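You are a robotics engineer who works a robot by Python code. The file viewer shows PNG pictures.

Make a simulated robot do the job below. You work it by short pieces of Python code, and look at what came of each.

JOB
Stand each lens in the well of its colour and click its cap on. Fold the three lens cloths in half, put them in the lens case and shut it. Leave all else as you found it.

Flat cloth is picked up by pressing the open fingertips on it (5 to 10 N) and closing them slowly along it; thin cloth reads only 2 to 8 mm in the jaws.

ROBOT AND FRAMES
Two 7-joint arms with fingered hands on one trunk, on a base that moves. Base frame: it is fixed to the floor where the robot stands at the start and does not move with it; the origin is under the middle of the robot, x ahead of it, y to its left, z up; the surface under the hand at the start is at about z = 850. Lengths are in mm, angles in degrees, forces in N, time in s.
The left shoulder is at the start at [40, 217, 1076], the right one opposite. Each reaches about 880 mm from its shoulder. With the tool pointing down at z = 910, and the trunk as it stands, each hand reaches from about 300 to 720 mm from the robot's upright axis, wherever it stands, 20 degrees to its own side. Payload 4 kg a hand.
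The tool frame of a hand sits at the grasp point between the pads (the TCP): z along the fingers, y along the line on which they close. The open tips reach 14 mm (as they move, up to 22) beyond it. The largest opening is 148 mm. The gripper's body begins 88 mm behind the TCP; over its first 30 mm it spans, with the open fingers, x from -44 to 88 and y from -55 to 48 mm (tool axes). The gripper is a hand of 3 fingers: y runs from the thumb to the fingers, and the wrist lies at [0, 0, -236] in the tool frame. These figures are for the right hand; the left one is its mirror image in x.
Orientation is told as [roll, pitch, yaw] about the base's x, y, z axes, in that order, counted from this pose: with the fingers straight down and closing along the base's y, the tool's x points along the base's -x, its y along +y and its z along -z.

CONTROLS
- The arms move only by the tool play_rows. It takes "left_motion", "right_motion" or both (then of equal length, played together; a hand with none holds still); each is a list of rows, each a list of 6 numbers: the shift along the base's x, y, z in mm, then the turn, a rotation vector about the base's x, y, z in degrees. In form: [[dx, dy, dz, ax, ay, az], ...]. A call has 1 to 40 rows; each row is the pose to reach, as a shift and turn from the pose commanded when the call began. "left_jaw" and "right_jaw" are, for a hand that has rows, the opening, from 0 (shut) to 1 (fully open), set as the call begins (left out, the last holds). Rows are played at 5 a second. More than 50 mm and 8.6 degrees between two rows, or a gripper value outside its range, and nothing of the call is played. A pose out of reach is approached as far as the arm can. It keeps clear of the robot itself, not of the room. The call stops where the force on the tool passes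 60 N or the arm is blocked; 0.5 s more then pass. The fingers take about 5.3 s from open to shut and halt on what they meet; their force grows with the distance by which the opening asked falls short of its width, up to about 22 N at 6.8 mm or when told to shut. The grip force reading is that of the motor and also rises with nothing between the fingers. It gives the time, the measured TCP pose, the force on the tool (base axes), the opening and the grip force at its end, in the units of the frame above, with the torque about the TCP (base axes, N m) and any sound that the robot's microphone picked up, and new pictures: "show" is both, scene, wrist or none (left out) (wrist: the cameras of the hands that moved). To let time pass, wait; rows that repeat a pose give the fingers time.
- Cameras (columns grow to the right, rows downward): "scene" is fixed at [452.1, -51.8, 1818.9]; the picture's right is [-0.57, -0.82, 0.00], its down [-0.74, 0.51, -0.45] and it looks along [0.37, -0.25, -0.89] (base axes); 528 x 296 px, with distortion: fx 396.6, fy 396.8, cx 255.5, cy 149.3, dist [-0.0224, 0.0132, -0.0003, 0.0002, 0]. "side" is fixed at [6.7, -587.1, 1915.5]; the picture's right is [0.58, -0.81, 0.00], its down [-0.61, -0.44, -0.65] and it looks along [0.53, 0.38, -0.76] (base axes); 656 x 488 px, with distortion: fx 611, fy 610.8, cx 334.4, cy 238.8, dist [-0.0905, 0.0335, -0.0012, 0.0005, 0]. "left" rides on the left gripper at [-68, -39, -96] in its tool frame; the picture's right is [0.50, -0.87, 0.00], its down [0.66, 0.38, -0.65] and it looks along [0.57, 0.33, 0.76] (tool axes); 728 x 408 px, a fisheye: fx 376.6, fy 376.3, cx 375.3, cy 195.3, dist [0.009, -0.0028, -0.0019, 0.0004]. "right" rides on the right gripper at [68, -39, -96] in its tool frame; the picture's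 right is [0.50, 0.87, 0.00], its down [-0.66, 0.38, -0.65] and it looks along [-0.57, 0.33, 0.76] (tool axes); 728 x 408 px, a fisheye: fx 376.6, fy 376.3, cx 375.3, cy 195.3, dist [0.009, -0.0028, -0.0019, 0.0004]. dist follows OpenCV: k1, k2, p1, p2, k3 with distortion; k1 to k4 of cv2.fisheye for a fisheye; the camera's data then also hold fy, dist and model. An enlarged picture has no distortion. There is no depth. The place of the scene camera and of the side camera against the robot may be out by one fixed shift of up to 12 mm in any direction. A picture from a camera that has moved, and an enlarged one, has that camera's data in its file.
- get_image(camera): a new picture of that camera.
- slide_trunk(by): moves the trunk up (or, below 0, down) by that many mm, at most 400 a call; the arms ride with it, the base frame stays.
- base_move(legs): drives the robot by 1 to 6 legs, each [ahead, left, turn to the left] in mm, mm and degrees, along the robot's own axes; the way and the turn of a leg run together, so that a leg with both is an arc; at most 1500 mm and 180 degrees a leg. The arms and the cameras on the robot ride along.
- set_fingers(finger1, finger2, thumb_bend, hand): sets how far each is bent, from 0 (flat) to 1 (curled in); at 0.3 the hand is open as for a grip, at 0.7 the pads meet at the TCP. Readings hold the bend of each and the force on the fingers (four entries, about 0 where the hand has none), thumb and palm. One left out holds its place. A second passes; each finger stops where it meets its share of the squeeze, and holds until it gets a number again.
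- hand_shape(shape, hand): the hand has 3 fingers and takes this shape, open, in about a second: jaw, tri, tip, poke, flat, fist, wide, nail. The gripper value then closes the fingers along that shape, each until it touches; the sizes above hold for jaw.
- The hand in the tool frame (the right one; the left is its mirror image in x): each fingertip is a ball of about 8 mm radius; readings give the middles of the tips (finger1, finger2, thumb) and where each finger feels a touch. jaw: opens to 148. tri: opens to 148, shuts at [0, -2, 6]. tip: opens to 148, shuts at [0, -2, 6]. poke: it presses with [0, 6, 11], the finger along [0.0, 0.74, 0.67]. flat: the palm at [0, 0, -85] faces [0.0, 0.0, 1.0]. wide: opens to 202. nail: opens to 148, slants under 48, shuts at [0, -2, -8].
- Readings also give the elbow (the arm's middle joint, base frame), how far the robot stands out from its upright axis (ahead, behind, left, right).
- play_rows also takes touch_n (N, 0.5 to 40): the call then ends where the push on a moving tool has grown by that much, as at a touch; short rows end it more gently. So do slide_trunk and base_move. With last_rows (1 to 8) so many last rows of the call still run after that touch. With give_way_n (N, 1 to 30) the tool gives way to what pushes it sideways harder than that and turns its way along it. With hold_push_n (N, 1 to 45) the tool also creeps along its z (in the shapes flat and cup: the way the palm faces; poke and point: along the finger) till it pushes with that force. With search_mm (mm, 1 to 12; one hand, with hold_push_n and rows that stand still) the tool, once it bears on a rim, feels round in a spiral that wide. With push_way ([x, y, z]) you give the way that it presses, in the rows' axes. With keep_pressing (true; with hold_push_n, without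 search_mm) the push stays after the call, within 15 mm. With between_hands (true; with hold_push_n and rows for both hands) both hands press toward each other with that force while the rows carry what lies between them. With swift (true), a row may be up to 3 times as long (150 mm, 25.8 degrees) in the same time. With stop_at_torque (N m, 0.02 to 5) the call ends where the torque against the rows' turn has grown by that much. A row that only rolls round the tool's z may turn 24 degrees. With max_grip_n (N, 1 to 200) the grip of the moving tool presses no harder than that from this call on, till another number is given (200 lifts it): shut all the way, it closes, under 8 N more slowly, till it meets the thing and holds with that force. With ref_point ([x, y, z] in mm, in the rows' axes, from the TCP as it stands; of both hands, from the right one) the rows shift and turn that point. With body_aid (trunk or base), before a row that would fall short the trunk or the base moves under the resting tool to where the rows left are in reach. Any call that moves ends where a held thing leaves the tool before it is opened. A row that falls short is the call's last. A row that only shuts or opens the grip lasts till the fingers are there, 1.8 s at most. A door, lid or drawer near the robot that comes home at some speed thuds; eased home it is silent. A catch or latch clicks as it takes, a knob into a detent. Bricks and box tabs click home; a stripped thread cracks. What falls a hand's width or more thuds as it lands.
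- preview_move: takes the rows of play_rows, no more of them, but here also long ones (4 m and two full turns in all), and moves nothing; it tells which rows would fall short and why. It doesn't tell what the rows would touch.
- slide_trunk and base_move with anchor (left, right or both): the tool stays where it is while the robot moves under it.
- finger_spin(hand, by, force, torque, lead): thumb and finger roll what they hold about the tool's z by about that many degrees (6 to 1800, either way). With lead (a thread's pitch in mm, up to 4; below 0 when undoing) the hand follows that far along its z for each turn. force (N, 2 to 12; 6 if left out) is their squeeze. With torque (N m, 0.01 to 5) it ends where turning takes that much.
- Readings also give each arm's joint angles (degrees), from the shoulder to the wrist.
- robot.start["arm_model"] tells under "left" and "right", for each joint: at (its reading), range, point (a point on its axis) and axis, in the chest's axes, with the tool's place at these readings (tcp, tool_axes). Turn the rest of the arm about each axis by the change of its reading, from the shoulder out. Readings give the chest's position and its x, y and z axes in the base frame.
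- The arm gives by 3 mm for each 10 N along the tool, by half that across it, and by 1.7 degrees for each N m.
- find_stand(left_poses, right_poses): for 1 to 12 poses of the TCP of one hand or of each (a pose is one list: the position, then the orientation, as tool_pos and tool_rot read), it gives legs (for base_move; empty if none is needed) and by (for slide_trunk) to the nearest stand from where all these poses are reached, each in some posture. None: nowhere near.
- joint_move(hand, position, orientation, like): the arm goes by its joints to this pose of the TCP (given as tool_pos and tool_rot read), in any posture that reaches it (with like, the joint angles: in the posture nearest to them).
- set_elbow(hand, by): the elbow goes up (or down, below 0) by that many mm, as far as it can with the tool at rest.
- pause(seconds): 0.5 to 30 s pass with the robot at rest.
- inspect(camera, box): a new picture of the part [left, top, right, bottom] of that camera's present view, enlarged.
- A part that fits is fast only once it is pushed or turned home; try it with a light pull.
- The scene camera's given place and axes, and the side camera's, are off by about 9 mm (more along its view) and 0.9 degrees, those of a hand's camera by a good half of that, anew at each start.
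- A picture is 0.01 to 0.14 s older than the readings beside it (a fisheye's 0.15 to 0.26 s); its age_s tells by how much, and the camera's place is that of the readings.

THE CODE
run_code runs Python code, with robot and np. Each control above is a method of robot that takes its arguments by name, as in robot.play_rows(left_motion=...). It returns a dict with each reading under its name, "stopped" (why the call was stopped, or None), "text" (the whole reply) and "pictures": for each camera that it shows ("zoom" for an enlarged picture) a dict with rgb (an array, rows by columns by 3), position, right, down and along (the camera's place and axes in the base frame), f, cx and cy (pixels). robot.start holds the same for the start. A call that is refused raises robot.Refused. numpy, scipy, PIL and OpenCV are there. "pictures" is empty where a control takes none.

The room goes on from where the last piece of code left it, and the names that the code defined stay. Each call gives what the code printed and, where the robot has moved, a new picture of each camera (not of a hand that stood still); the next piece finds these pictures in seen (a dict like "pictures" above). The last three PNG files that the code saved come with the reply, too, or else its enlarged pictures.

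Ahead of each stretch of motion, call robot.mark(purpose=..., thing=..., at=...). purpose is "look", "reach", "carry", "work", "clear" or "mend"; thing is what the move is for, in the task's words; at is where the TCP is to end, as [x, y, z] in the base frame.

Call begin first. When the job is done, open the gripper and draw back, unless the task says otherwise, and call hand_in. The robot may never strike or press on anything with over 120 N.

Request:
begin()

```text
The code runs in /workdir/runs/start0.
time: 0.0
left_tool_pos: [452.5, 14.5, 1083.7]
left_tool_rot: [0.1, 0.0, 0.0]
left_contact_force: [0.0, 0.0, 0.0]
left_ft_torque: [0.0, 0.0, 0.0]
left_gripper_width: 147.9
left_finger_force: 0.0
left_shape: jaw
left_bend: [0.3, 0.3, 0.3]
left_finger forces: [0.0, 0.1, 0.0, 0.0, 0.0, 0.0]
left_fingertips: [[-71.8, 41.1, 5.7], [70.9, 41.3, 6.2], [-0.4, -81.9, 5.4]]
left_joint angles: [122.8, 13.3, -92.7, 85.6, -99.5, 120.0, -57.3]
left_elbow: [345.0, 271.0, 1272.0]
right_tool_pos: [363.2, -269.8, 1111.7]
right_tool_rot: [0.1, 0.1, 0.0]
right_contact_force: [0.0, 0.0, 0.0]
right_ft_torque: [0.0, 0.0, 0.0]
right_gripper_width: 147.9
right_finger_force: 0.1
right_shape: jaw
right_bend: [0.3, 0.3, 0.3]
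right_finger forces: [0.0, 0.0, 0.1, 0.0, 0.1, 0.1]
right_fingertips: [[70.8, 41.0, 6.7], [-71.4, 41.9, 5.7], [-0.3, -81.9, 6.4]]
right_joint angles: [134.0, 52.4, -94.6, 110.4, -106.2, 138.4, 100.1]
right_elbow: [219.0, -488.0, 1246.0]
trunk travel left (down, up): [-246.0, 260.0]
robot x, y, heading: [0.3, 1.0, -0.2]
stands out: [550.0, 280.0, 330.0, 560.0]
chest position: [4.3, -1.3, 1075.6]
chest axes: [[1.0, 0.0, -0.0041], [0.0, 1.0, 0.0012], [0.0041, -0.0012, 1.0]]
at 0 s; pictures: scene, right, left, side
```

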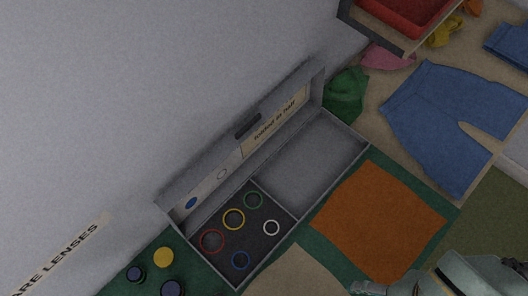

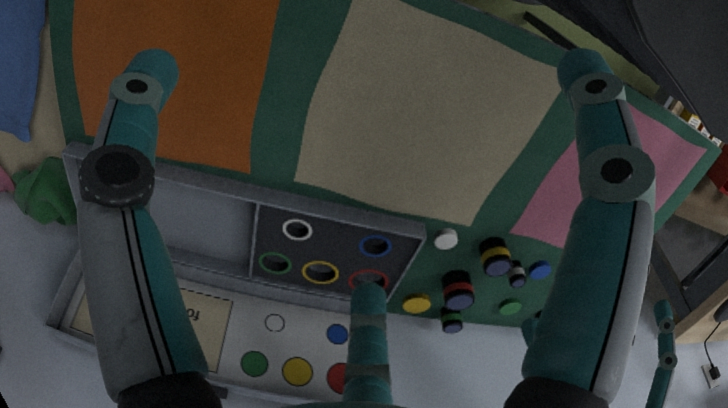

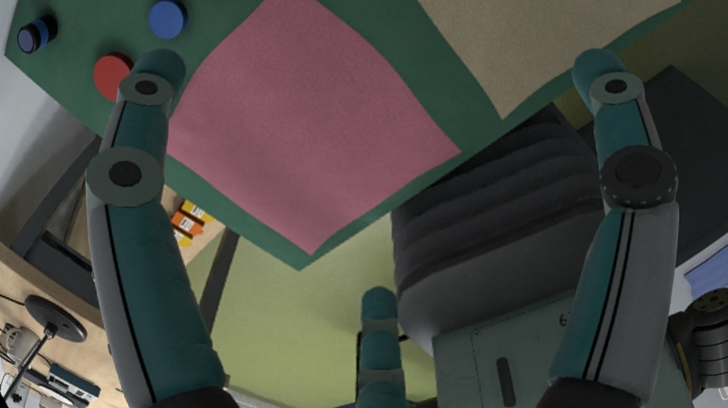

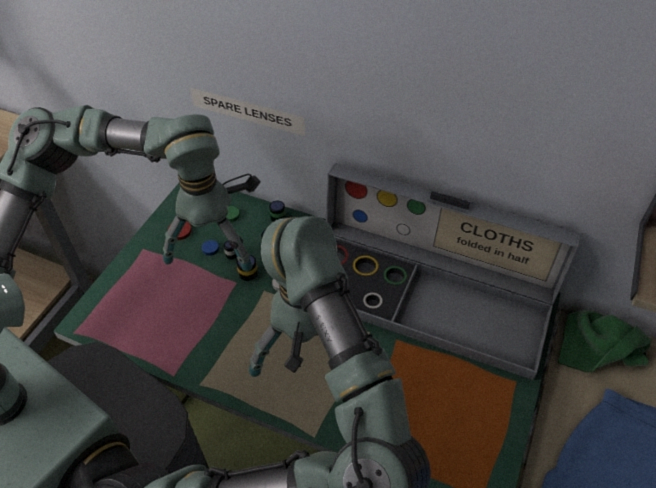

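```python
import numpy as np, cv2, json
from PIL import Image
s=robot.start
print(s.keys())
for k,v in s['pictures'].items():
    print(k,{a:(b if a!='rgb' else b.shape) for a,b in v.items()})
print(s['arm_model'])
def save(p,name):
    Image.fromarray(np.asarray(p['rgb']).astype(np.uint8)).save(name)
z1=robot.inspect(camera='side',box=[150,170,350,320])
print(z1.keys()); print({a:(b if a!='rgb' else b.shape) for a,b in z1['pictures']['zoom'].items()})
z2=robot.inspect(camera='side',box=[310,150,590,390])
z3=robot.inspect(camera='right',box=[380,200,580,350])
```

```text
dict_keys(['stopped', 'text', 'time', 'left_tool_pos', 'left_tool_rot', 'left_contact_force', 'left_ft_torque', 'left_gripper_width', 'left_finger_force', 'left_shape', 'left_bend', 'left_finger forces', 'left_fingertips', 'left_joint angles', 'left_elbow', 'right_tool_pos', 'right_tool_rot', 'right_contact_force', 'right_ft_torque', 'right_gripper_width', 'right_finger_force', 'right_shape', 'right_bend', 'right_finger forces', 'right_fingertips', 'right_joint angles', 'right_elbow', 'trunk travel left (down, up)', 'robot x, y, heading', 'stands out', 'chest position', 'chest axes', 'pictures', 'arm_model'])
scene {'position': array([ 452.1,  -51.8, 1818.9]), 'right': array([-0.5667, -0.8239,  0.    ]), 'down': array([-0.7369,  0.5068, -0.4473]), 'along': array([ 0.3685, -0.2535, -0.8944]), 'f': 396.6, 'cx': 255.5, 'cy': 149.3, 'fy': 396.8, 'dist': array([-0.0224,  0.0132, -0.0003,  0.0002,  0.    ]), 'model': 'radial', 'age_s': 0.089, 'rgb': (296, 528, 3)}
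right {'position': array([ 295.6, -310. , 1208. ]), 'right': array([-0.4997,  0.8662,  0.0029]), 'down': array([0.6555, 0.3759, 0.6549]), 'along': array([ 0.5662,  0.3292, -0.7557]), 'f': 376.6, 'cx': 375.3, 'cy': 195.3, 'fy': 376.3, 'dist': array([ 0.009 , -0.0028, -0.0019,  0.0004]), 'model': 'fisheye', 'age_s': 0.194, 'rgb': (408, 728, 3)}
left {'position': array([ 519.1,  -25.8, 1180.2]), 'right': array([-0.4996, -0.8663, -0.0024]), 'down': array([-0.6561,  0.3765,  0.654 ]), 'along': array([-0.5656,  0.3284, -0.7565]), 'f': 376.6, 'cx': 375.3, 'cy': 195.3, 'fy': 376.3, 'dist': array([ 0.009 , -0.0028, -0.0019,  0.0004]), 'model': 'fisheye', 'age_s': 0.235, 'rgb': (408, 728, 3)}
side {'position': array([   6.7, -587.1, 1915.5]), 'right': array([ 0.5848, -0.8112,  0.    ]), 'down': array([-0.6134, -0.4422, -0.6543]), 'along': array([ 0.5308,  0.3827, -0.7562]), 'f': 611.0, 'cx': 334.4, 'cy': 238.8, 'fy': 610.8, 'dist': array([-0.0905,  0.0335, -0.0012,  0.0005,  0.    ]), 'model': 'radial', 'age_s': 0.065, 'rgb': (488, 656, 3)}
{'left': {'at': [122.81, 13.26, -92.67, 85.59, -99.54, 119.96, -57.28], 'range': [[-66.0, 170.0], [-23.0, 147.0], [-147.0, 147.0], [2.0, 144.0], [-164.0, 164.0], [-164.0, 164.0], [-172.0, 172.0]], 'point': [[35.6, 147.8, 0.8], [35.6, 217.9, 0.7], [125.0, 243.1, 58.8], [340.1, 272.7, 197.1], [388.9, 197.3, 224.1], [441.7, 17.5, 248.2], [442.2, 17.4, 193.2]], 'axis': [[0.0, -1.0, 0.0012], [-0.5453, 0.001, 0.8382], [-0.8159, -0.23, -0.5305], [0.5358, 0.0443, -0.8432], [-0.2795, 0.9516, -0.1277], [0.4637, 0.7293, 0.5031], [-0.0081, 0.0011, 1.0]], 'slides': [False, False, False, False, False, False, False], 'tcp': [443.6, 17.2, 12.6], 'tool_axes': [[-1.0, -0.0005, -0.0081], [-0.0004, 1.0, -0.0011], [0.0081, -0.0011, -1.0]]}, 'right': {'at': [134.03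, 52.39, -94.64, 110.35, -106.16, 138.4, 100.12], 'range': [[-66.0, 170.0], [-23.0, 147.0], [-147.0, 147.0], [2.0, 144.0], [-164.0, 164.0], [-164.0, 164.0], [-172.0, 172.0]], 'point': [[35.6, -145.1, 1.2], [35.6, -215.2, 1.2], [83.5, -302.0, 48.0], [213.9, -486.0, 172.0], [271.1, -426.8, 217.0], [352.5, -266.9, 276.1], [352.9, -266.9, 221.1]], 'axis': [[0.0, -1.0, 0.0012], [0.698, -0.0009, -0.7161], [0.437, -0.7916, 0.427], [-0.6498, 0.0504, 0.7585], [0.4311, 0.8462, 0.3131], [-0.1485, 0.8523, -0.5015], [0.0067, -0.0004, -1.0]], 'slides': [False, False, False, False, False, False, False], 'tcp': [354.1, -267.0, 40.5], 'tool_axes': [[-1.0, 0.0004, -0.0067], [0.0004, 1.0, -0.0004], [0.0067, -0.0004, -1.0]]}}
dict_keys(['stopped', 'text', '3.22 times; it has an f, cx and cy of its own', 'pictures'])
{'position': array([   6.7, -587.1, 1915.5]), 'right': array([ 0.5848, -0.8112,  0.    ]), 'down': array([-0.6134, -0.4422, -0.6543]), 'along': array([ 0.5308,  0.3827, -0.7562]), 'f': 1970.3, 'cx': 603.2, 'cy': 223.7, 'age_s': 0.065, 'rgb': (489, 656, 3)}
at 0 s; pictures: 002_zoom.png, 003_zoom.png, 004_zoom.png
```

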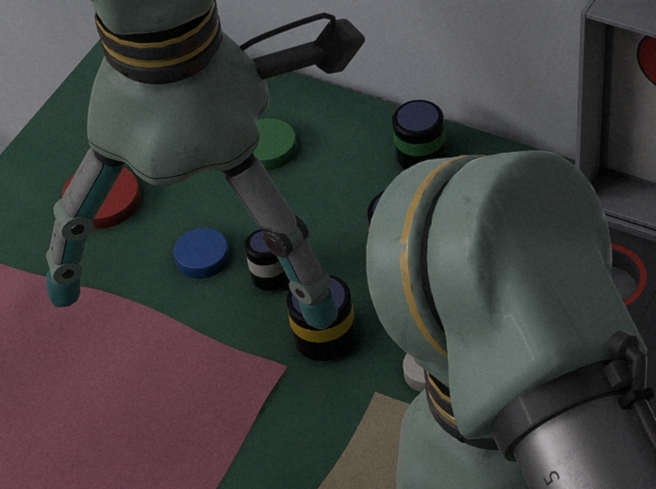

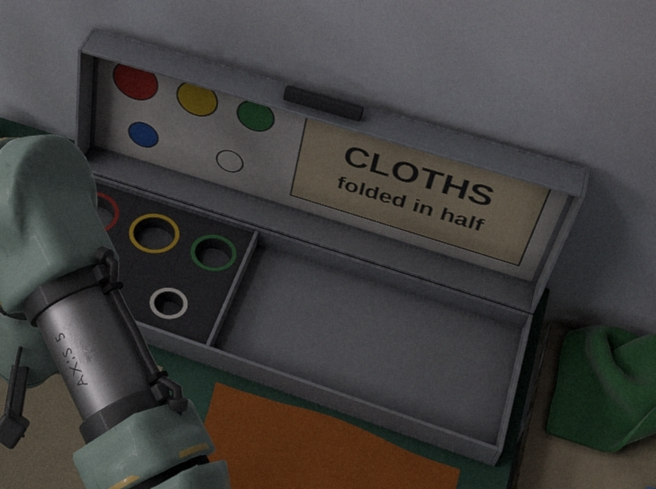

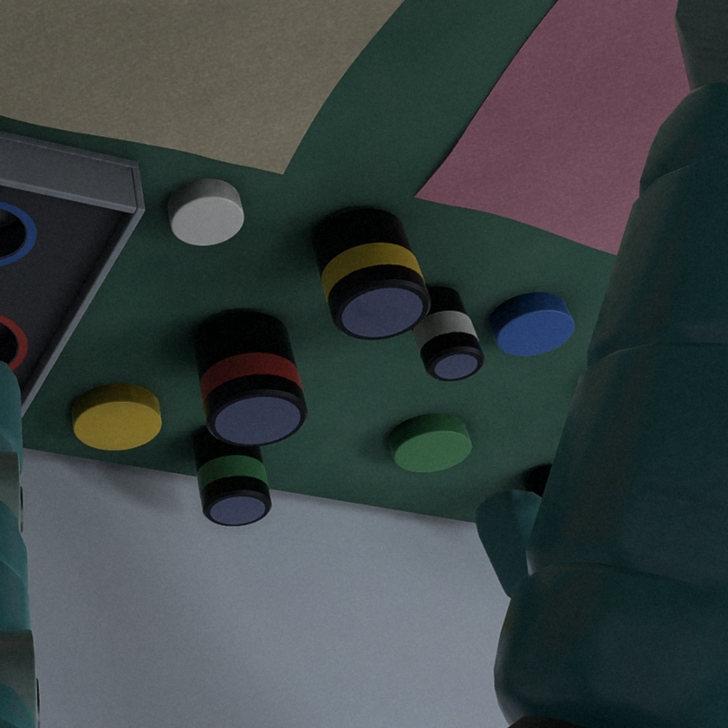

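```python
Z={}
def zoom(cam,box,name=None):
    r=robot.inspect(camera=cam,box=[int(b) for b in box])
    p=r['pictures']['zoom']
    if name: Z[name]=p
    return p
Z['s1']=z1['pictures']['zoom'];Z['s2']=z2['pictures']['zoom'];Z['r1']=z3['pictures']['zoom']
zoom('scene',[100,170,310,296],'c1')
zoom('left',[0,0,220,130],'l1')
zoom('right',[230,190,440,330],'r2')
```

```text
at 0 s; pictures: 005_zoom.png, 006_zoom.png, 007_zoom.png
```

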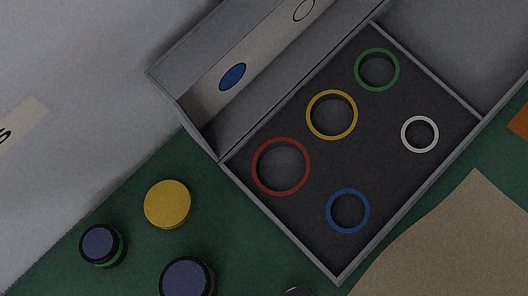

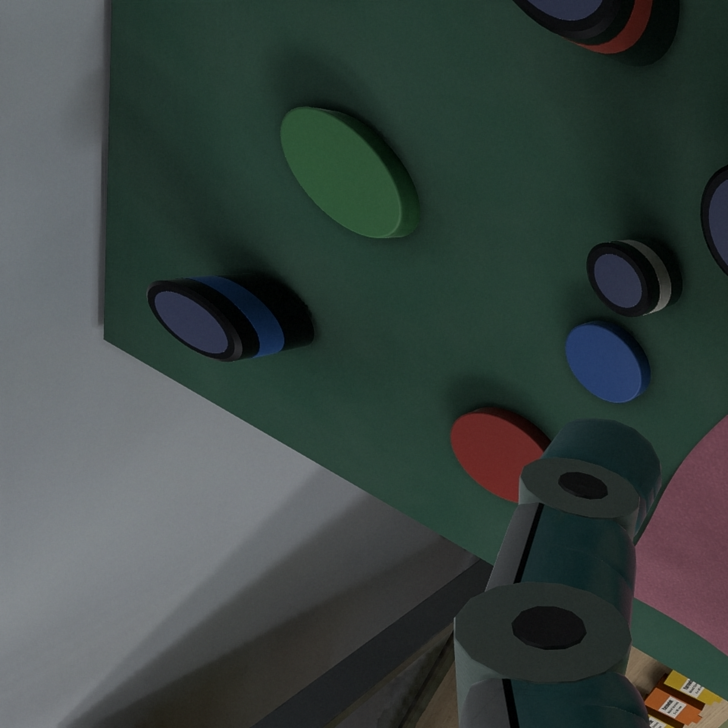

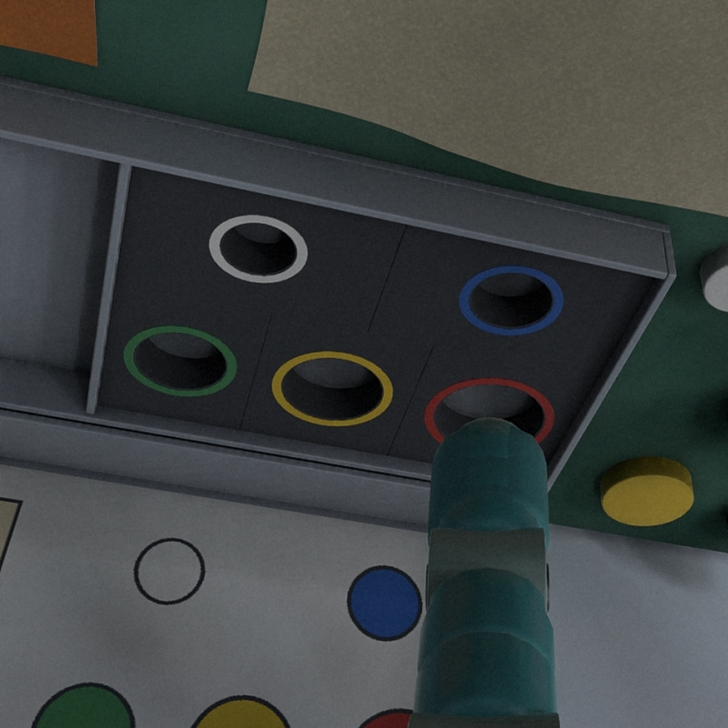

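```python
src='''
import numpy as np, cv2
from PIL import Image
from scipy.spatial.transform import Rotation as Rot
def Rm(p): return np.array([p['right'],p['down'],p['along']],float)
def project(p,X):
    X=np.atleast_2d(np.asarray(X,float)); c=(X-np.asarray(p['position']))@Rm(p).T
    fx=p['f'];fy=p.get('fy',fx)
    m=p.get('model')
    if m=='fisheye':
        r=np.hypot(c[:,0],c[:,1])+1e-12; th=np.arctan2(r,c[:,2]);k=p['dist']
        td=th*(1+k[0]*th**2+k[1]*th**4+k[2]*th**6+k[3]*th**8)
        x=c[:,0]/r*td;y=c[:,1]/r*td
    else:
        x=c[:,0]/c[:,2];y=c[:,1]/c[:,2]
        if m=='radial':
            k=p['dist'];r2=x*x+y*y;g=1+k[0]*r2+k[1]*r2*r2+k[4]*r2**3
            x,y=x*g+2*k[2]*x*y+k[3]*(r2+2*x*x),y*g+k[2]*(r2+2*y*y)+2*k[3]*x*y
    return np.stack([fx*x+p['cx'],fy*y+p['cy']],1)
def ray(p,uv):
    uv=np.atleast_2d(np.asarray(uv,float));fx=p['f'];fy=p.get('fy',fx)
    x=(uv[:,0]-p['cx'])/fx;y=(uv[:,1]-p['cy'])/fy;m=p.get('model')
    if m=='fisheye':
        td=np.hypot(x,y)+1e-12;th=td.copy();k=p['dist']
        for i in range(15): th=td/(1+k[0]*th**2+k[1]*th**4+k[2]*th**6+k[3]*th**8)
        c=np.stack([x/td*np.sin(th),y/td*np.sin(th),np.cos(th)],1)
    else:
        if m=='radial':
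            k=p['dist'];x0,y0=x.copy(),y.copy()
            for i in range(15):
                r2=x*x+y*y;g=1+k[0]*r2+k[1]*r2*r2+k[4]*r2**3
                x,y=(x0-2*k[2]*x*y-k[3]*(r2+2*x*x))/g,(y0-k[2]*(r2+2*y*y)-2*k[3]*x*y)/g
        c=np.stack([x,y,np.ones_like(x)],1)
    d=c@Rm(p);return d/np.linalg.norm(d,axis=1,keepdims=True)
def onz(p,uv,z):
    d=ray(p,uv);o=np.asarray(p['position'],float);return o+d*((z-o[2])/d[:,2])[:,None]
def tri(obs):
    A=np.zeros((3,3));b=np.zeros(3);L=[]
    for p,uv in obs:
        d=ray(p,uv)[0];M=np.eye(3)-np.outer(d,d);A+=M;b+=M@np.asarray(p['position']);L.append((M,np.asarray(p['position'])))
    X=np.linalg.solve(A,b);return X,[round(float(np.linalg.norm(M@(X-o))),1) for M,o in L]
def save(p,name):
    a=p['rgb'] if isinstance(p,dict) else p
    Image.fromarray(np.asarray(a).astype(np.uint8)).save(name)
def bright(a,g=0.65): return (255*(np.asarray(a)/255.)**g).astype(np.uint8)
def ortho(p,z,xr,yr,sc=1.0,grid=50,g=0.7):
    xs=np.arange(xr[1],xr[0],-1/sc);ys=np.arange(yr[1],yr[0],-1/sc)
    Y,X=np.meshgrid(ys,xs);P=np.stack([X.ravel(),Y.ravel(),np.full(X.size,z)],1)
    uv=project(p,P).reshape(X.shape+(2,)).astype(np.float32)
    im=bright(cv2.remap(np.asarray(p['rgb']).astype(np.uint8),uv[...,0],uv[...,1],cv2.INTER_CUBIC),g).copy()
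    if grid:
        ov=im.copy()
        for x in np.arange(np.ceil(xr[0]/grid)*grid,xr[1],grid):
            r=int(round((xr[1]-x)*sc));cv2.line(ov,(0,r),(im.shape[1],r),(255,255,255),1);cv2.putText(im,str(int(x)),(2,r-2),0,0.4,(255,255,0),1);cv2.putText(ov,str(int(x)),(2,r-2),0,0.4,(255,255,0),1)
        for y in np.arange(np.ceil(yr[0]/grid)*grid,yr[1],grid):
            c=int(round((yr[1]-y)*sc));cv2.line(ov,(c,0),(c,im.shape[0]),(255,255,255),1);cv2.putText(im,str(int(y)),(c+2,12),0,0.4,(255,255,0),1);cv2.putText(ov,str(int(y)),(c+2,12),0,0.4,(255,255,0),1)
        im=cv2.addWeighted(im,0.75,ov,0.25,0)
    return im
'''
open('geo.py','w').write(src);exec(src)
P0=robot.start['pictures']
for c in ['side','right','left']:
    save(ortho(P0[c],850,(250,850),(-750,350),1.0),f'o_{c}.png')
```

```text
at 0 s; pictures: o_side.png, o_right.png, o_left.png
```

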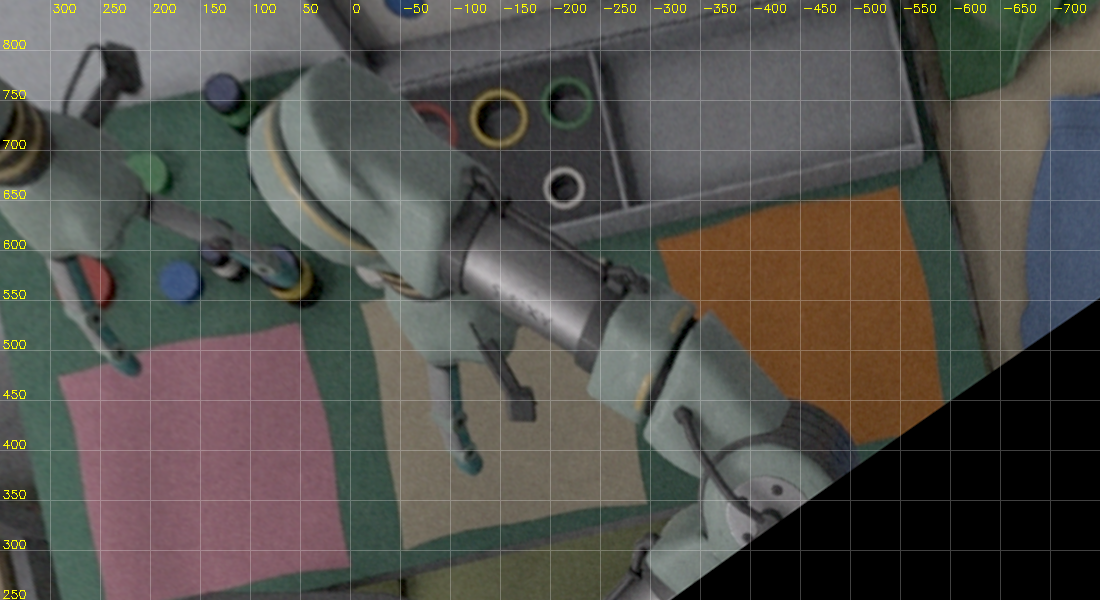

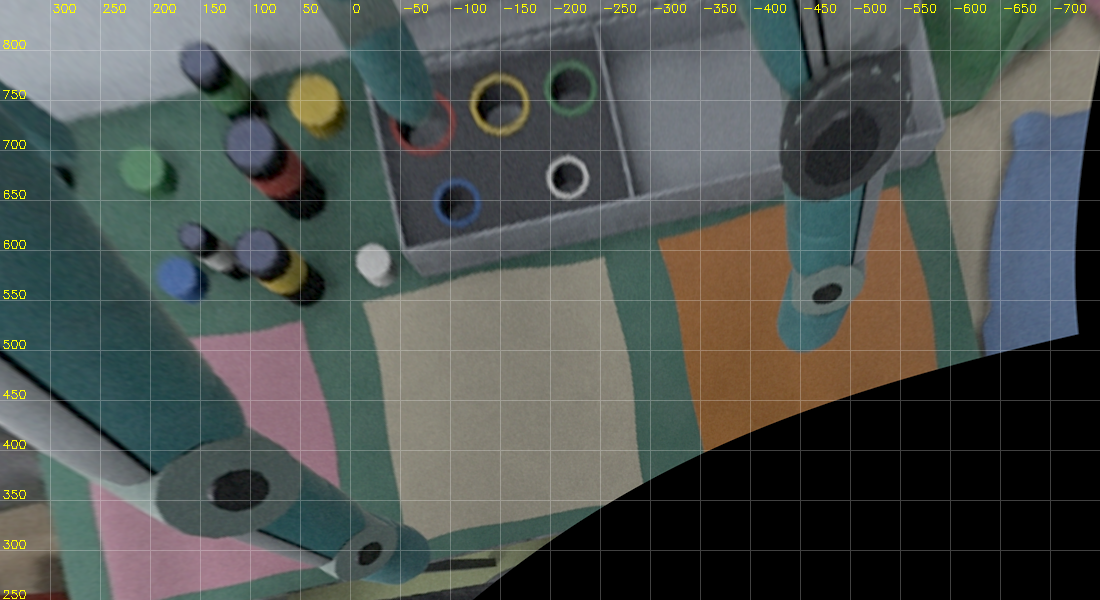

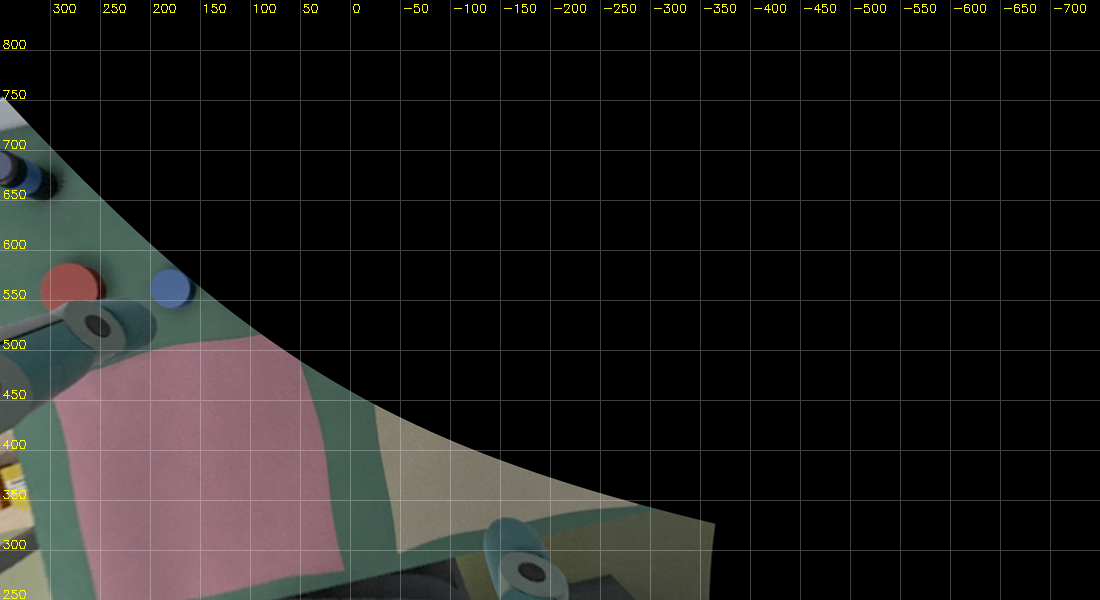

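```python
p=zoom('scene',[145,165,265,295],'c2'); save(bright(p['rgb']),'a.png')
p=zoom('scene',[260,45,400,185],'c3'); save(bright(p['rgb']),'b.png')
p=zoom('side',[315,150,435,270],'s3'); save(bright(p['rgb']),'c.png')
for k in ['c2','c3','s3']: print({a:(b if a!='rgb' else b.shape) for a,b in Z[k].items()})
```

```text
{'position': array([ 452.1,  -51.8, 1818.9]), 'right': array([-0.5667, -0.8239,  0.    ]), 'down': array([-0.7369,  0.5068, -0.4473]), 'along': array([ 0.3685, -0.2535, -0.8944]), 'f': 899.1, 'cx': 379.0, 'cy': -35.7, 'age_s': 0.089, 'rgb': (296, 528, 3)}
{'position': array([ 452.1,  -51.8, 1818.9]), 'right': array([-0.5667, -0.8239,  0.    ]), 'down': array([-0.7369,  0.5068, -0.4473]), 'along': array([ 0.3685, -0.2535, -0.8944]), 'f': 836.2, 'cx': 106.2, 'cy': 220.5, 'age_s': 0.089, 'rgb': (296, 528, 3)}
{'position': array([   6.7, -587.1, 1915.5]), 'right': array([ 0.5848, -0.8112,  0.    ]), 'down': array([-0.6134, -0.4422, -0.6543]), 'along': array([ 0.5308,  0.3827, -0.7562]), 'f': 2478.3, 'cx': 162.5, 'cy': 361.6, 'age_s': 0.065, 'rgb': (489, 656, 3)}
at 0 s; pictures: a.png, b.png, c.png
```

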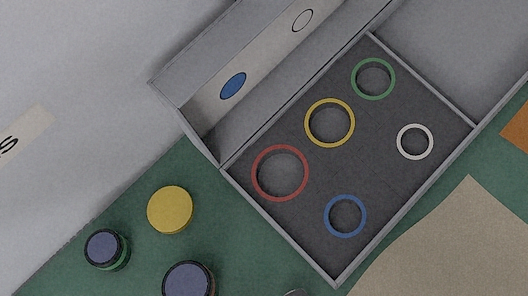

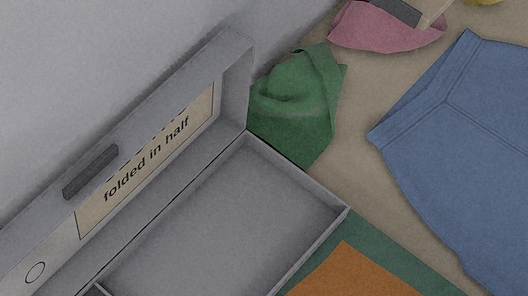

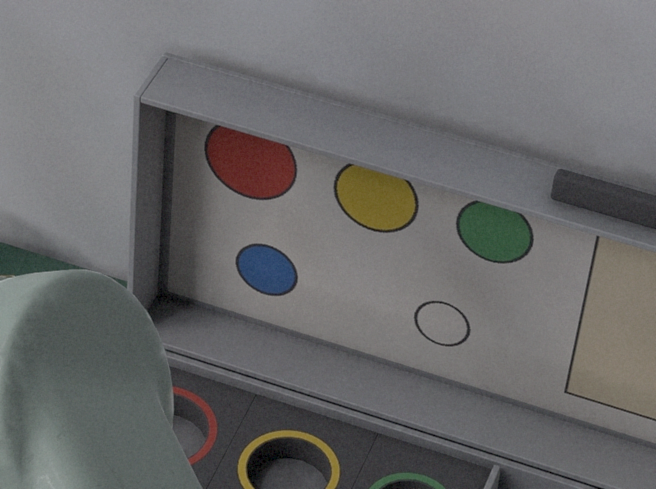

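```python
p=zoom('side',[470,215,600,390],'s4'); save(bright(p['rgb']),'a.png')
p=zoom('side',[330,240,470,360],'s5'); save(bright(p['rgb']),'b.png')
p=zoom('right',[30,120,260,400],'r3'); save(bright(p['rgb']),'c.png')
for k in ['s4','s5','r3']: print({a:(b if a!='rgb' else b.shape) for a,b in Z[k].items()})
```

```text
{'position': array([   6.7, -587.1, 1915.5]), 'right': array([ 0.5848, -0.8112,  0.    ]), 'down': array([-0.6134, -0.4422, -0.6543]), 'along': array([ 0.5308,  0.3827, -0.7562]), 'f': 1669.7, 'cx': -229.0, 'cy': 65.7, 'age_s': 0.065, 'rgb': (489, 656, 3)}
{'position': array([   6.7, -587.1, 1915.5]), 'right': array([ 0.5848, -0.8112,  0.    ]), 'down': array([-0.6134, -0.4422, -0.6543]), 'along': array([ 0.5308,  0.3827, -0.7562]), 'f': 2465.9, 'cx': 61.0, 'cy': -5.0, 'age_s': 0.065, 'rgb': (489, 656, 3)}
{'position': array([ 295.6, -310. , 1208. ]), 'right': array([-0.4997,  0.8662,  0.0029]), 'down': array([0.6555, 0.3759, 0.6549]), 'along': array([ 0.5662,  0.3292, -0.7557]), 'f': 596.7, 'cx': 918.2, 'cy': 177.4, 'age_s': 0.194, 'rgb': (728, 728, 3)}
at 0 s; pictures: a.png, b.png, c.png
```

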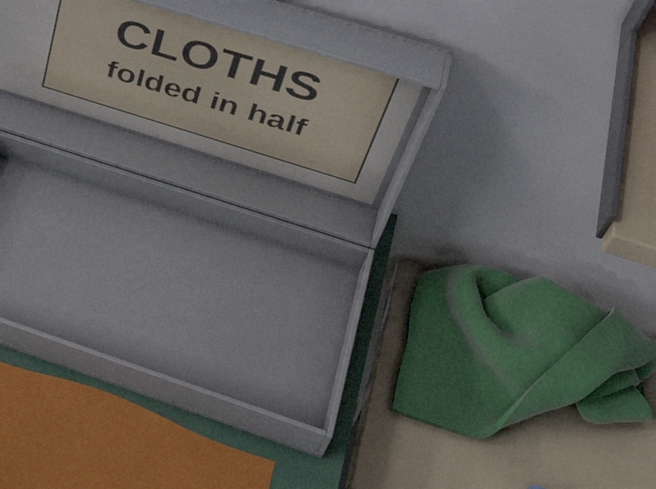

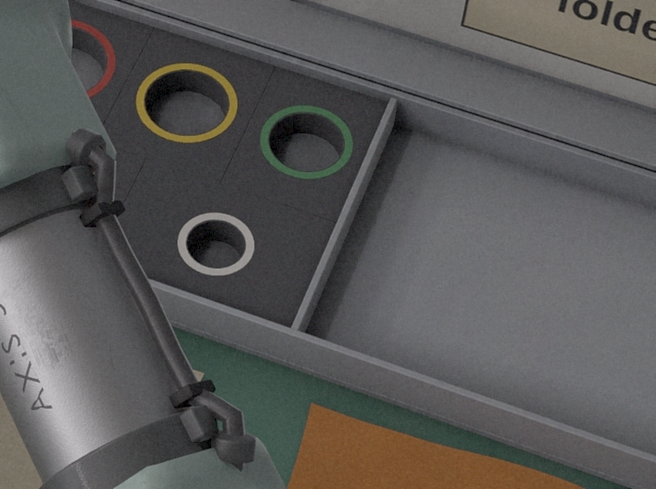

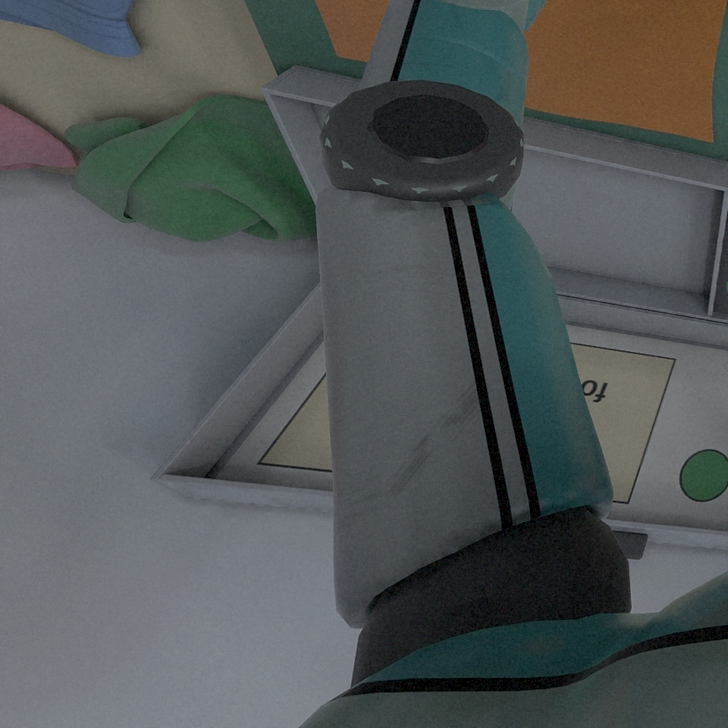

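```python
obs={
'w_red':[('c2',(280,173)),('r2',(490,417))],
'w_yel':[('c2',(329.5,123)),('r2',(332,388.5)),('s5',(187,102.5))],
'w_grn':[('c2',(373,79)),('r2',(180,361)),('s5',(306.5,142))],
'w_blu':[('c2',(344.5,216)),('r2',(511.5,300.5))],
'w_wht':[('c2',(414.5,142)),('r2',(258,248.5)),('s5',(216,244))],
'l_grn':[('c2',(103.5,247)),('r1',(238,510)),('s1',(418,116))],
'l_red':[('c2',(186,284)),('r1',(257,418))],
'l_yel':[('r1',(382,311)),('s1',(321,296))],
'l_wht':[('r1',(455,366)),('l1',(618,280)),('s1',(265,243))],
'c_yel':[('c2',(169,209)),('r1',(117,424))],
'c_grn':[('r1',(432,450)),('l1',(341,173)),('s1',(272,139))],
'c_blu':[('r1',(535,332)),('l1',(604,362)),('s1',(201,249))],
'case_fl_top':[('c2',(337,288)),('r2',(675,277))],
'case_fr_top':[('c3',(350,207)),('s4',(328,436)),('r3',(264,91))],
'case_br_top':[('c3',(247,129)),('s4',(374,249))],
'div_f':[('c2',(474,127)),('r2',(125,165)),('s5',(297,327))],
'div_b':[('c2',(368,33)),('r2',(91,412)),('s5',(393,100))],
'lid_tl_in':[('c2',(178,109)),('s3',(136,97))],
'lid_tl_out':[('c2',(148,81)),('s3',(166,55))],
'lid_tr_in':[('c3',(253,42)),('s4',(444,89)),('r3',(152,478))],
'lid_tr_out':[('c3',(228,26)),('s4',(452,53))],
'beige_br':[('c2',(469,175)),('r2',(248,91))],
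'or_bl':[('c2',(500,133)),('r2',(97,66)),('s5',(311,404))],
'or_br':[('c3',(344,240)),('s4',(274,461))],
'beige_bl':[('r1',(285,174)),('s1',(376,393))],
'pink_br':[('r1',(415,196)),('s1',(287,367))],
}
for k,o in obs.items():
    X,e=tri([(Z[n],uv) for n,uv in o]);print(k,X.round(1),e)
```

```text
w_red [695.  -92.2 879.2] [2.6, 2.6]
w_yel [ 710.4 -163.5  880.7] [3.1, 2.7, 0.9]
w_grn [ 724.8 -229.2  881.2] [3.5, 3.3, 0.6]
w_blu [ 620.  -123.7  880.1] [2.2, 2.2]
w_wht [ 642.  -226.4  881.7] [2.8, 2.9, 0.4]
l_grn [725.6  91.6 899.3] [3.7, 1.8, 2.5]
l_red [648.5  40.1 902.2] [2.7, 2.7]
l_yel [561.6  44.1 895.3] [0.2, 0.2]
l_wht [579.  114.5 887.7] [4.2, 7.0, 3.4]
c_yel [732.5  21.9 864.8] [2.1, 2.1]
c_grn [671.5 200.  859. ] [3.2, 8.8, 5.7]
c_blu [564.2 165.7 860. ] [4.0, 6.7, 3.1]
case_fl_top [565.6 -79.9 890. ] [0.8, 0.8]
case_fr_top [ 678.7 -570.8  888.6] [6.6, 0.3, 6.9]
case_br_top [ 835.2 -537.2  900.4] [1.3, 1.3]
div_f [ 619.4 -287.1  887.1] [2.3, 3.7, 1.6]
div_b [ 771.  -253.3  887.2] [3.9, 4.1, 0.7]
lid_tl_in [ 746.   -40.6 1058.7] [2.7, 2.7]
lid_tl_out [ 785.9  -30.9 1052.9] [3.0, 3.0]
lid_tr_in [ 860.8 -531.9 1052.5] [4.8, 0.8, 4.4]
lid_tr_out [ 891.7 -524.4 1057.6] [0.9, 0.9]
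beige_br [ 583.6 -256.8  864.6] [2.7, 2.7]
or_bl [ 600.7 -310.4  864. ] [4.3, 4.7, 0.6]
or_br [ 650.3 -549.   872.7] [0.7, 0.7]
beige_bl [541.  -17.3 859. ] [0.3, 0.3]
pink_br [527.2  48.9 851.6] [1.2, 1.2]
at 0 s; pictures: none, as the robot has not moved
```

```python
p=zoom('left',[290,60,640,408],'l2'); save(bright(p['rgb'],0.55),'a.png')
p=zoom('side',[0,280,280,488],'s6'); save(bright(p['rgb'],0.55),'b.png')
p=zoom('right',[450,0,728,200],'r4'); save(bright(p['rgb'],0.55),'c.png')
```

```text
at 0 s; pictures: a.png, b.png, c.png
```

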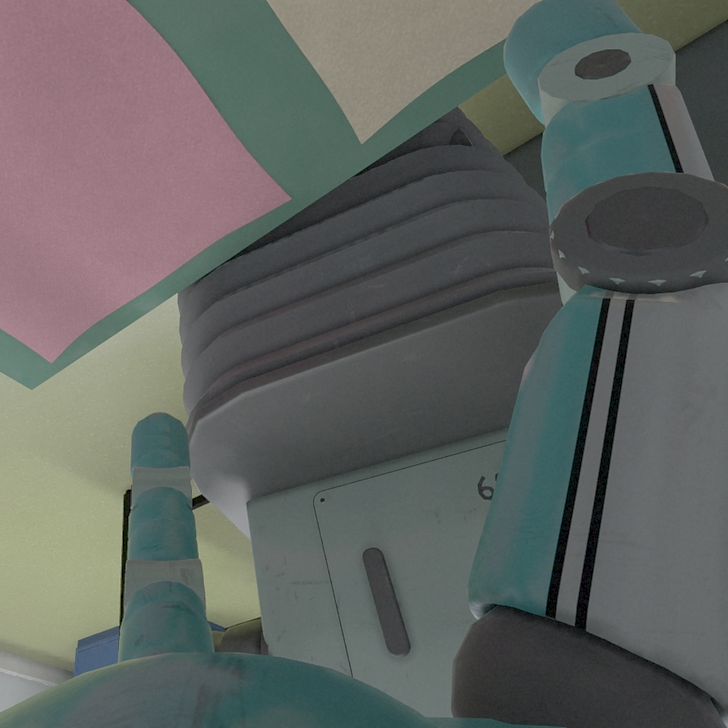

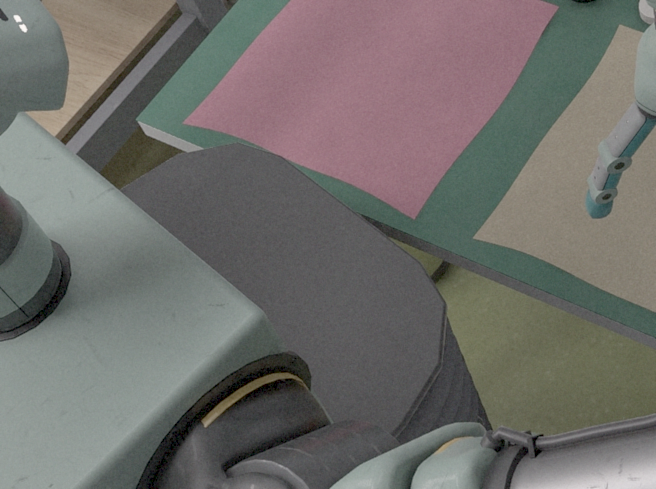

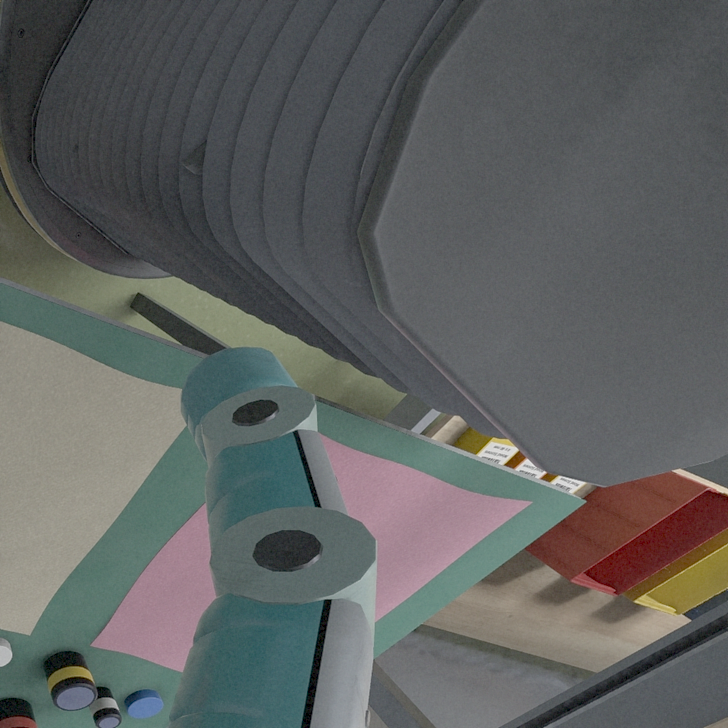

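```python
for a,b in [((370,235),(444,300)),((383,310),(420,262)),((545,471),(283,157)),((605,484),(238,143)),((429,75),(442,363))]:
    X,e=tri([(Z['r4'],a),(Z['s6'],b)]);print(X.round(1),e)
print('table corner',tri([(Z['r4'],(586,501)),(Z['s6'],(137,121)),(Z['l2'],(33,389))]))
print('edge',onz(Z['r4'],[(0,279),(180,345),(400,428),(586,501)],850).round(1))
print('edge',onz(Z['l2'],[(33,389),(300,213),(500,80)],850).round(1))
print('pink',tri([(Z['r4'],(533,502)),(Z['s6'],(184,123)),(Z['l2'],(51,363))]),tri([(Z['s6'],(416,218)),(Z['l2'],(291,199))]))
print('beige',tri([(Z['s6'],(474,238)),(Z['l2'],(361,144))]))
print('foot',onz(Z['r4'],[(133,300),(220,350)],30).round(1), onz(Z['s6'],[(445,268)],30).round(1))
print('base rim',onz(Z['r4'],[(0,160),(30,215),(80,260),(130,276),(165,277)],200).round(1))
print(robot.find_stand(left_poses=[[725,-229,900,0,0,-77],[665,305,890,0,0,-77],[726,95,890,0,0,-77]]))
print(robot.find_stand(right_poses=[[725,-229,900,0,0,43],[726,95,890,0,0,43]]))
```

```text
[ 224.  -121.4  946.1] [0.4, 0.4]
[236.2 -82.1 940.5] [1.1, 1.1]
[236.9  74.3 944.4] [0.5, 0.5]
[223.8 114.1 944.3] [0.2, 0.2]
[ 187.9 -155.4  950.3] [0.9, 0.9]
table corner (array([207.98898166, 276.42393543, 851.47551197]), [5.2, 2.8, 5.9])
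edge [[ 320.2 -221.7  850. ]
 [ 292.2  -98.8  850. ]
 [ 252.3   82.1  850. ]
 [ 212.2  272.2  850. ]]
edge [[ 199.9  285.2  850. ]
 [ 264.7    5.   850. ]
 [ 296.6 -129.8  850. ]]
pink (array([230.46198203, 239.05087001, 853.09777607]), [4.8, 2.5, 6.3]) (array([283.41559522,   1.88576652, 852.36480034]), [4.6, 4.6])
beige (array([299.04336327, -50.98273042, 849.9360071 ]), [4.6, 4.6])
foot [[272.9 234.3  30. ]
 [248.8 466.7  30. ]] [[466.7 354.3  30. ]]
base rim [[ 241.3 -156.2  200. ]
 [ 271.2  -74.5  200. ]
 [ 277.5   35.7  200. ]
 [ 252.9  124.2  200. ]
 [ 224.7  176.1  200. ]]
{'stopped': None, 'text': 'legs: [[75.0, -75.0, 0.0], [0.0, 0.0, -60.0]]\nby: 0.0', 'legs': [[75.0, -75.0, 0.0], [0.0, 0.0, -60.0]], 'by': 0.0, 'pictures': {}}
{'stopped': None, 'text': 'legs: [[75.0, -75.0, 0.0], [0.0, 0.0, 60.0]]\nby: 0.0', 'legs': [[75.0, -75.0, 0.0], [0.0, 0.0, 60.0]], 'by': 0.0, 'pictures': {}}
at 0 s; pictures: scene, side
```

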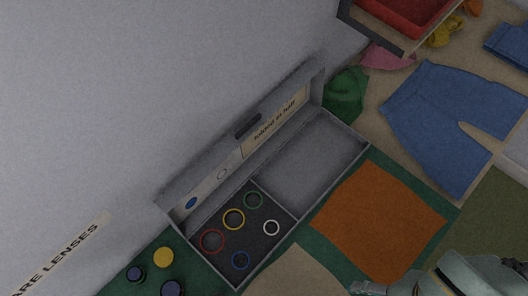

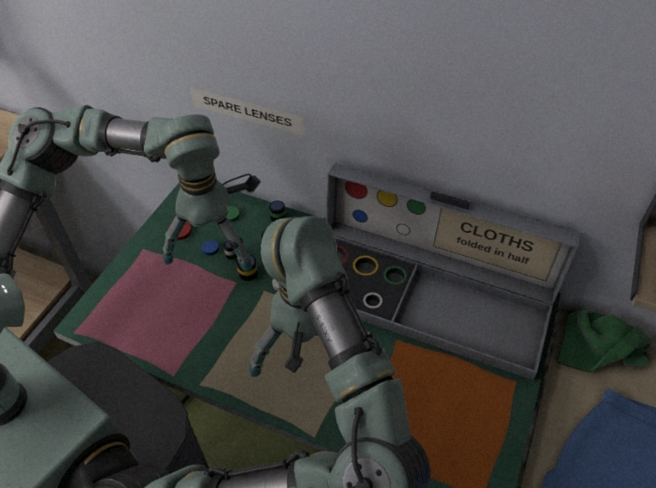

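```python
p=zoom('left',[520,0,728,260],'l3'); save(bright(p['rgb'],0.55),'a.png')
p=zoom('right',[0,0,300,200],'r5'); save(bright(p['rgb'],0.55),'b.png')
save(ortho(P0['scene'],850,(200,1100),(-1300,200),0.7,grid=100),'c.png')
```

```text
at 0 s; pictures: a.png, b.png, c.png
```

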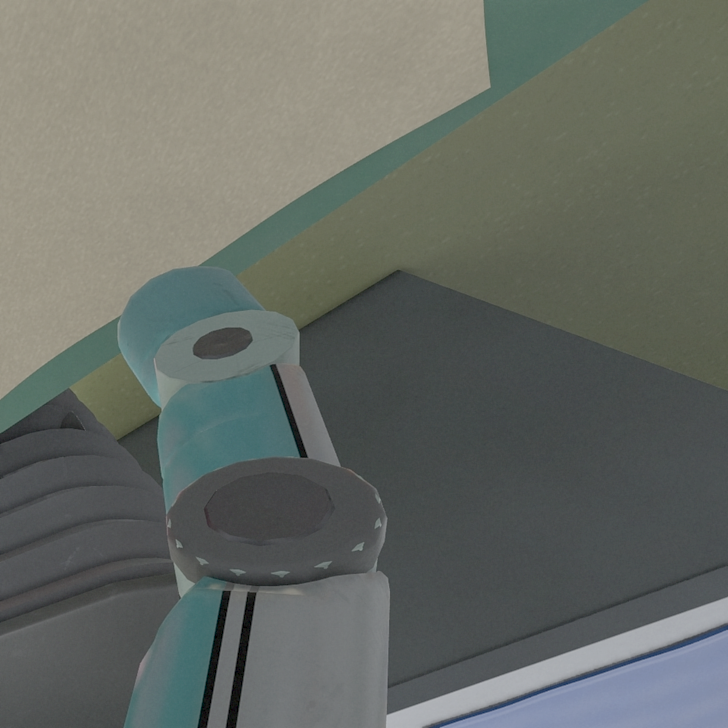

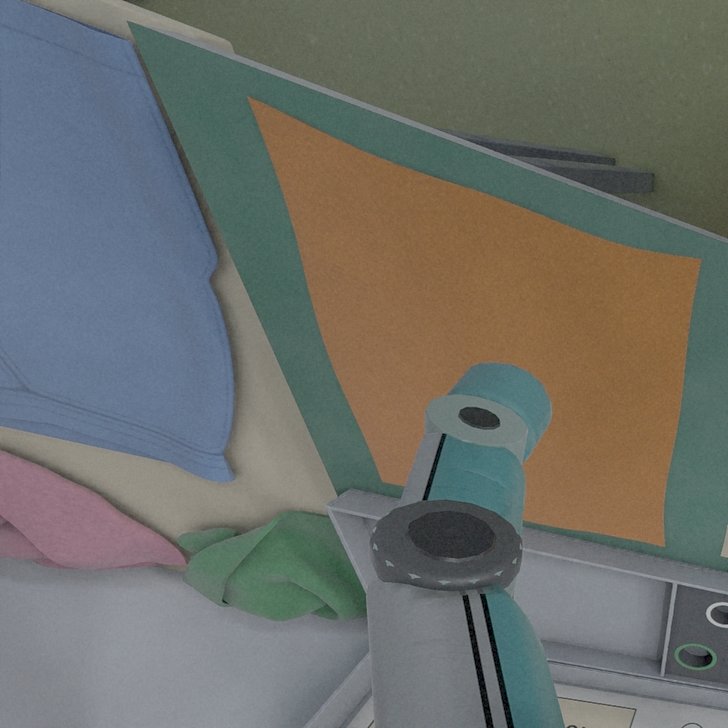

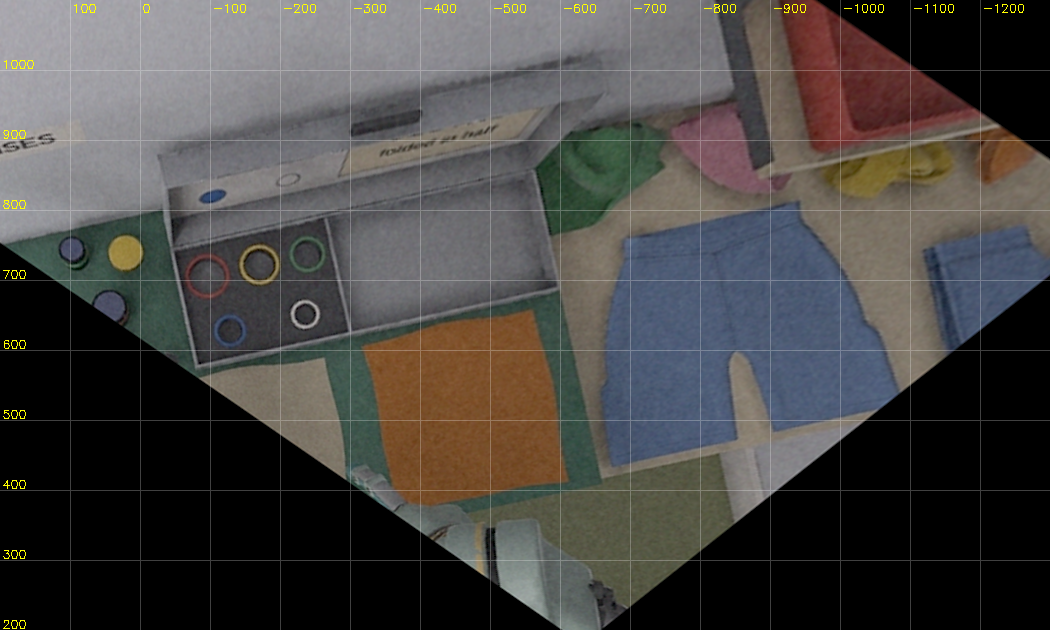

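```python
TH=np.radians(12.4)
def uv_(X):
    X=np.atleast_2d(X);c,s=np.cos(TH),np.sin(TH)
    return np.c_[X[:,0]*c+X[:,1]*s,-X[:,0]*s+X[:,1]*c,X[:,2:]]
def xy_(U):
    U=np.atleast_2d(np.asarray(U,float));c,s=np.cos(TH),np.sin(TH)
    return np.c_[U[:,0]*c-U[:,1]*s,U[:,0]*s+U[:,1]*c,U[:,2:]]
print(uv_(onz(Z['l3'],[(400,271),(728,390),(120,440),(390,690),(728,565),(728,595),(440,722),(728,630)],0)).round())
print(uv_(onz(Z['r5'],[(653,182),(614,161)],0)).round())
print(uv_(onz(Z['r5'],[(128,21),(728,238)],850)).round())
p=zoom('scene',[420,110,528,230],'c4'); save(bright(p['rgb'],0.55),'a.png')
p=zoom('left',[560,120,728,408],'l4'); save(bright(p['rgb'],0.55),'b.png')
```

```text
[[ -535.  -772.     0.]
 [-1257. -1225.     0.]
 [ -543.  -269.     0.]
 [-1975.  -548.     0.]
 [-1936. -1267.     0.]
 [-2088. -1277.     0.]
 [-2285.  -638.     0.]
 [-2282. -1289.     0.]]
[[ 319. -685.    0.]
 [ 310. -760.    0.]]
[[ 268. -720.  850.]
 [ 264. -413.  850.]]
at 0 s; pictures: a.png, b.png
```

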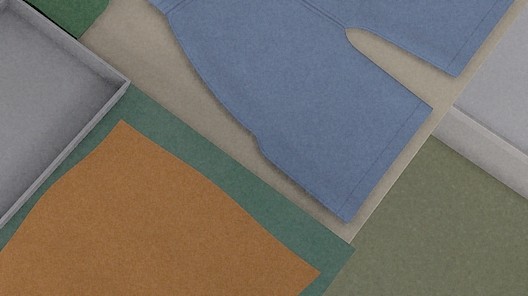

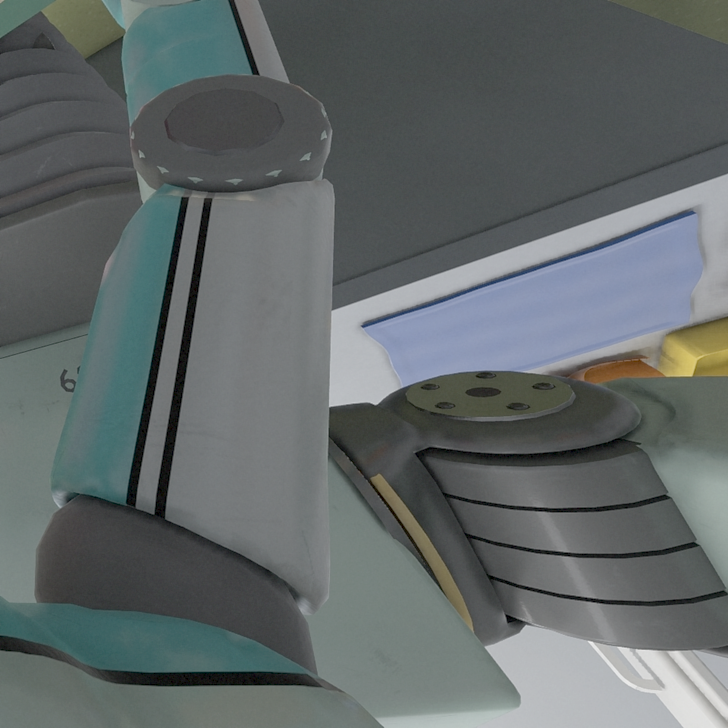

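```python
p=zoom('side',[120,100,290,280],'s7'); save(bright(p['rgb'],0.6),'a.png')
p=zoom('scene',[0,200,130,296],'c5'); save(bright(p['rgb'],0.6),'b.png')
p=zoom('side',[185,75,315,150],'s8'); save(bright(p['rgb'],0.6),'c.png')
```

```text
at 0 s; pictures: a.png, b.png, c.png
```

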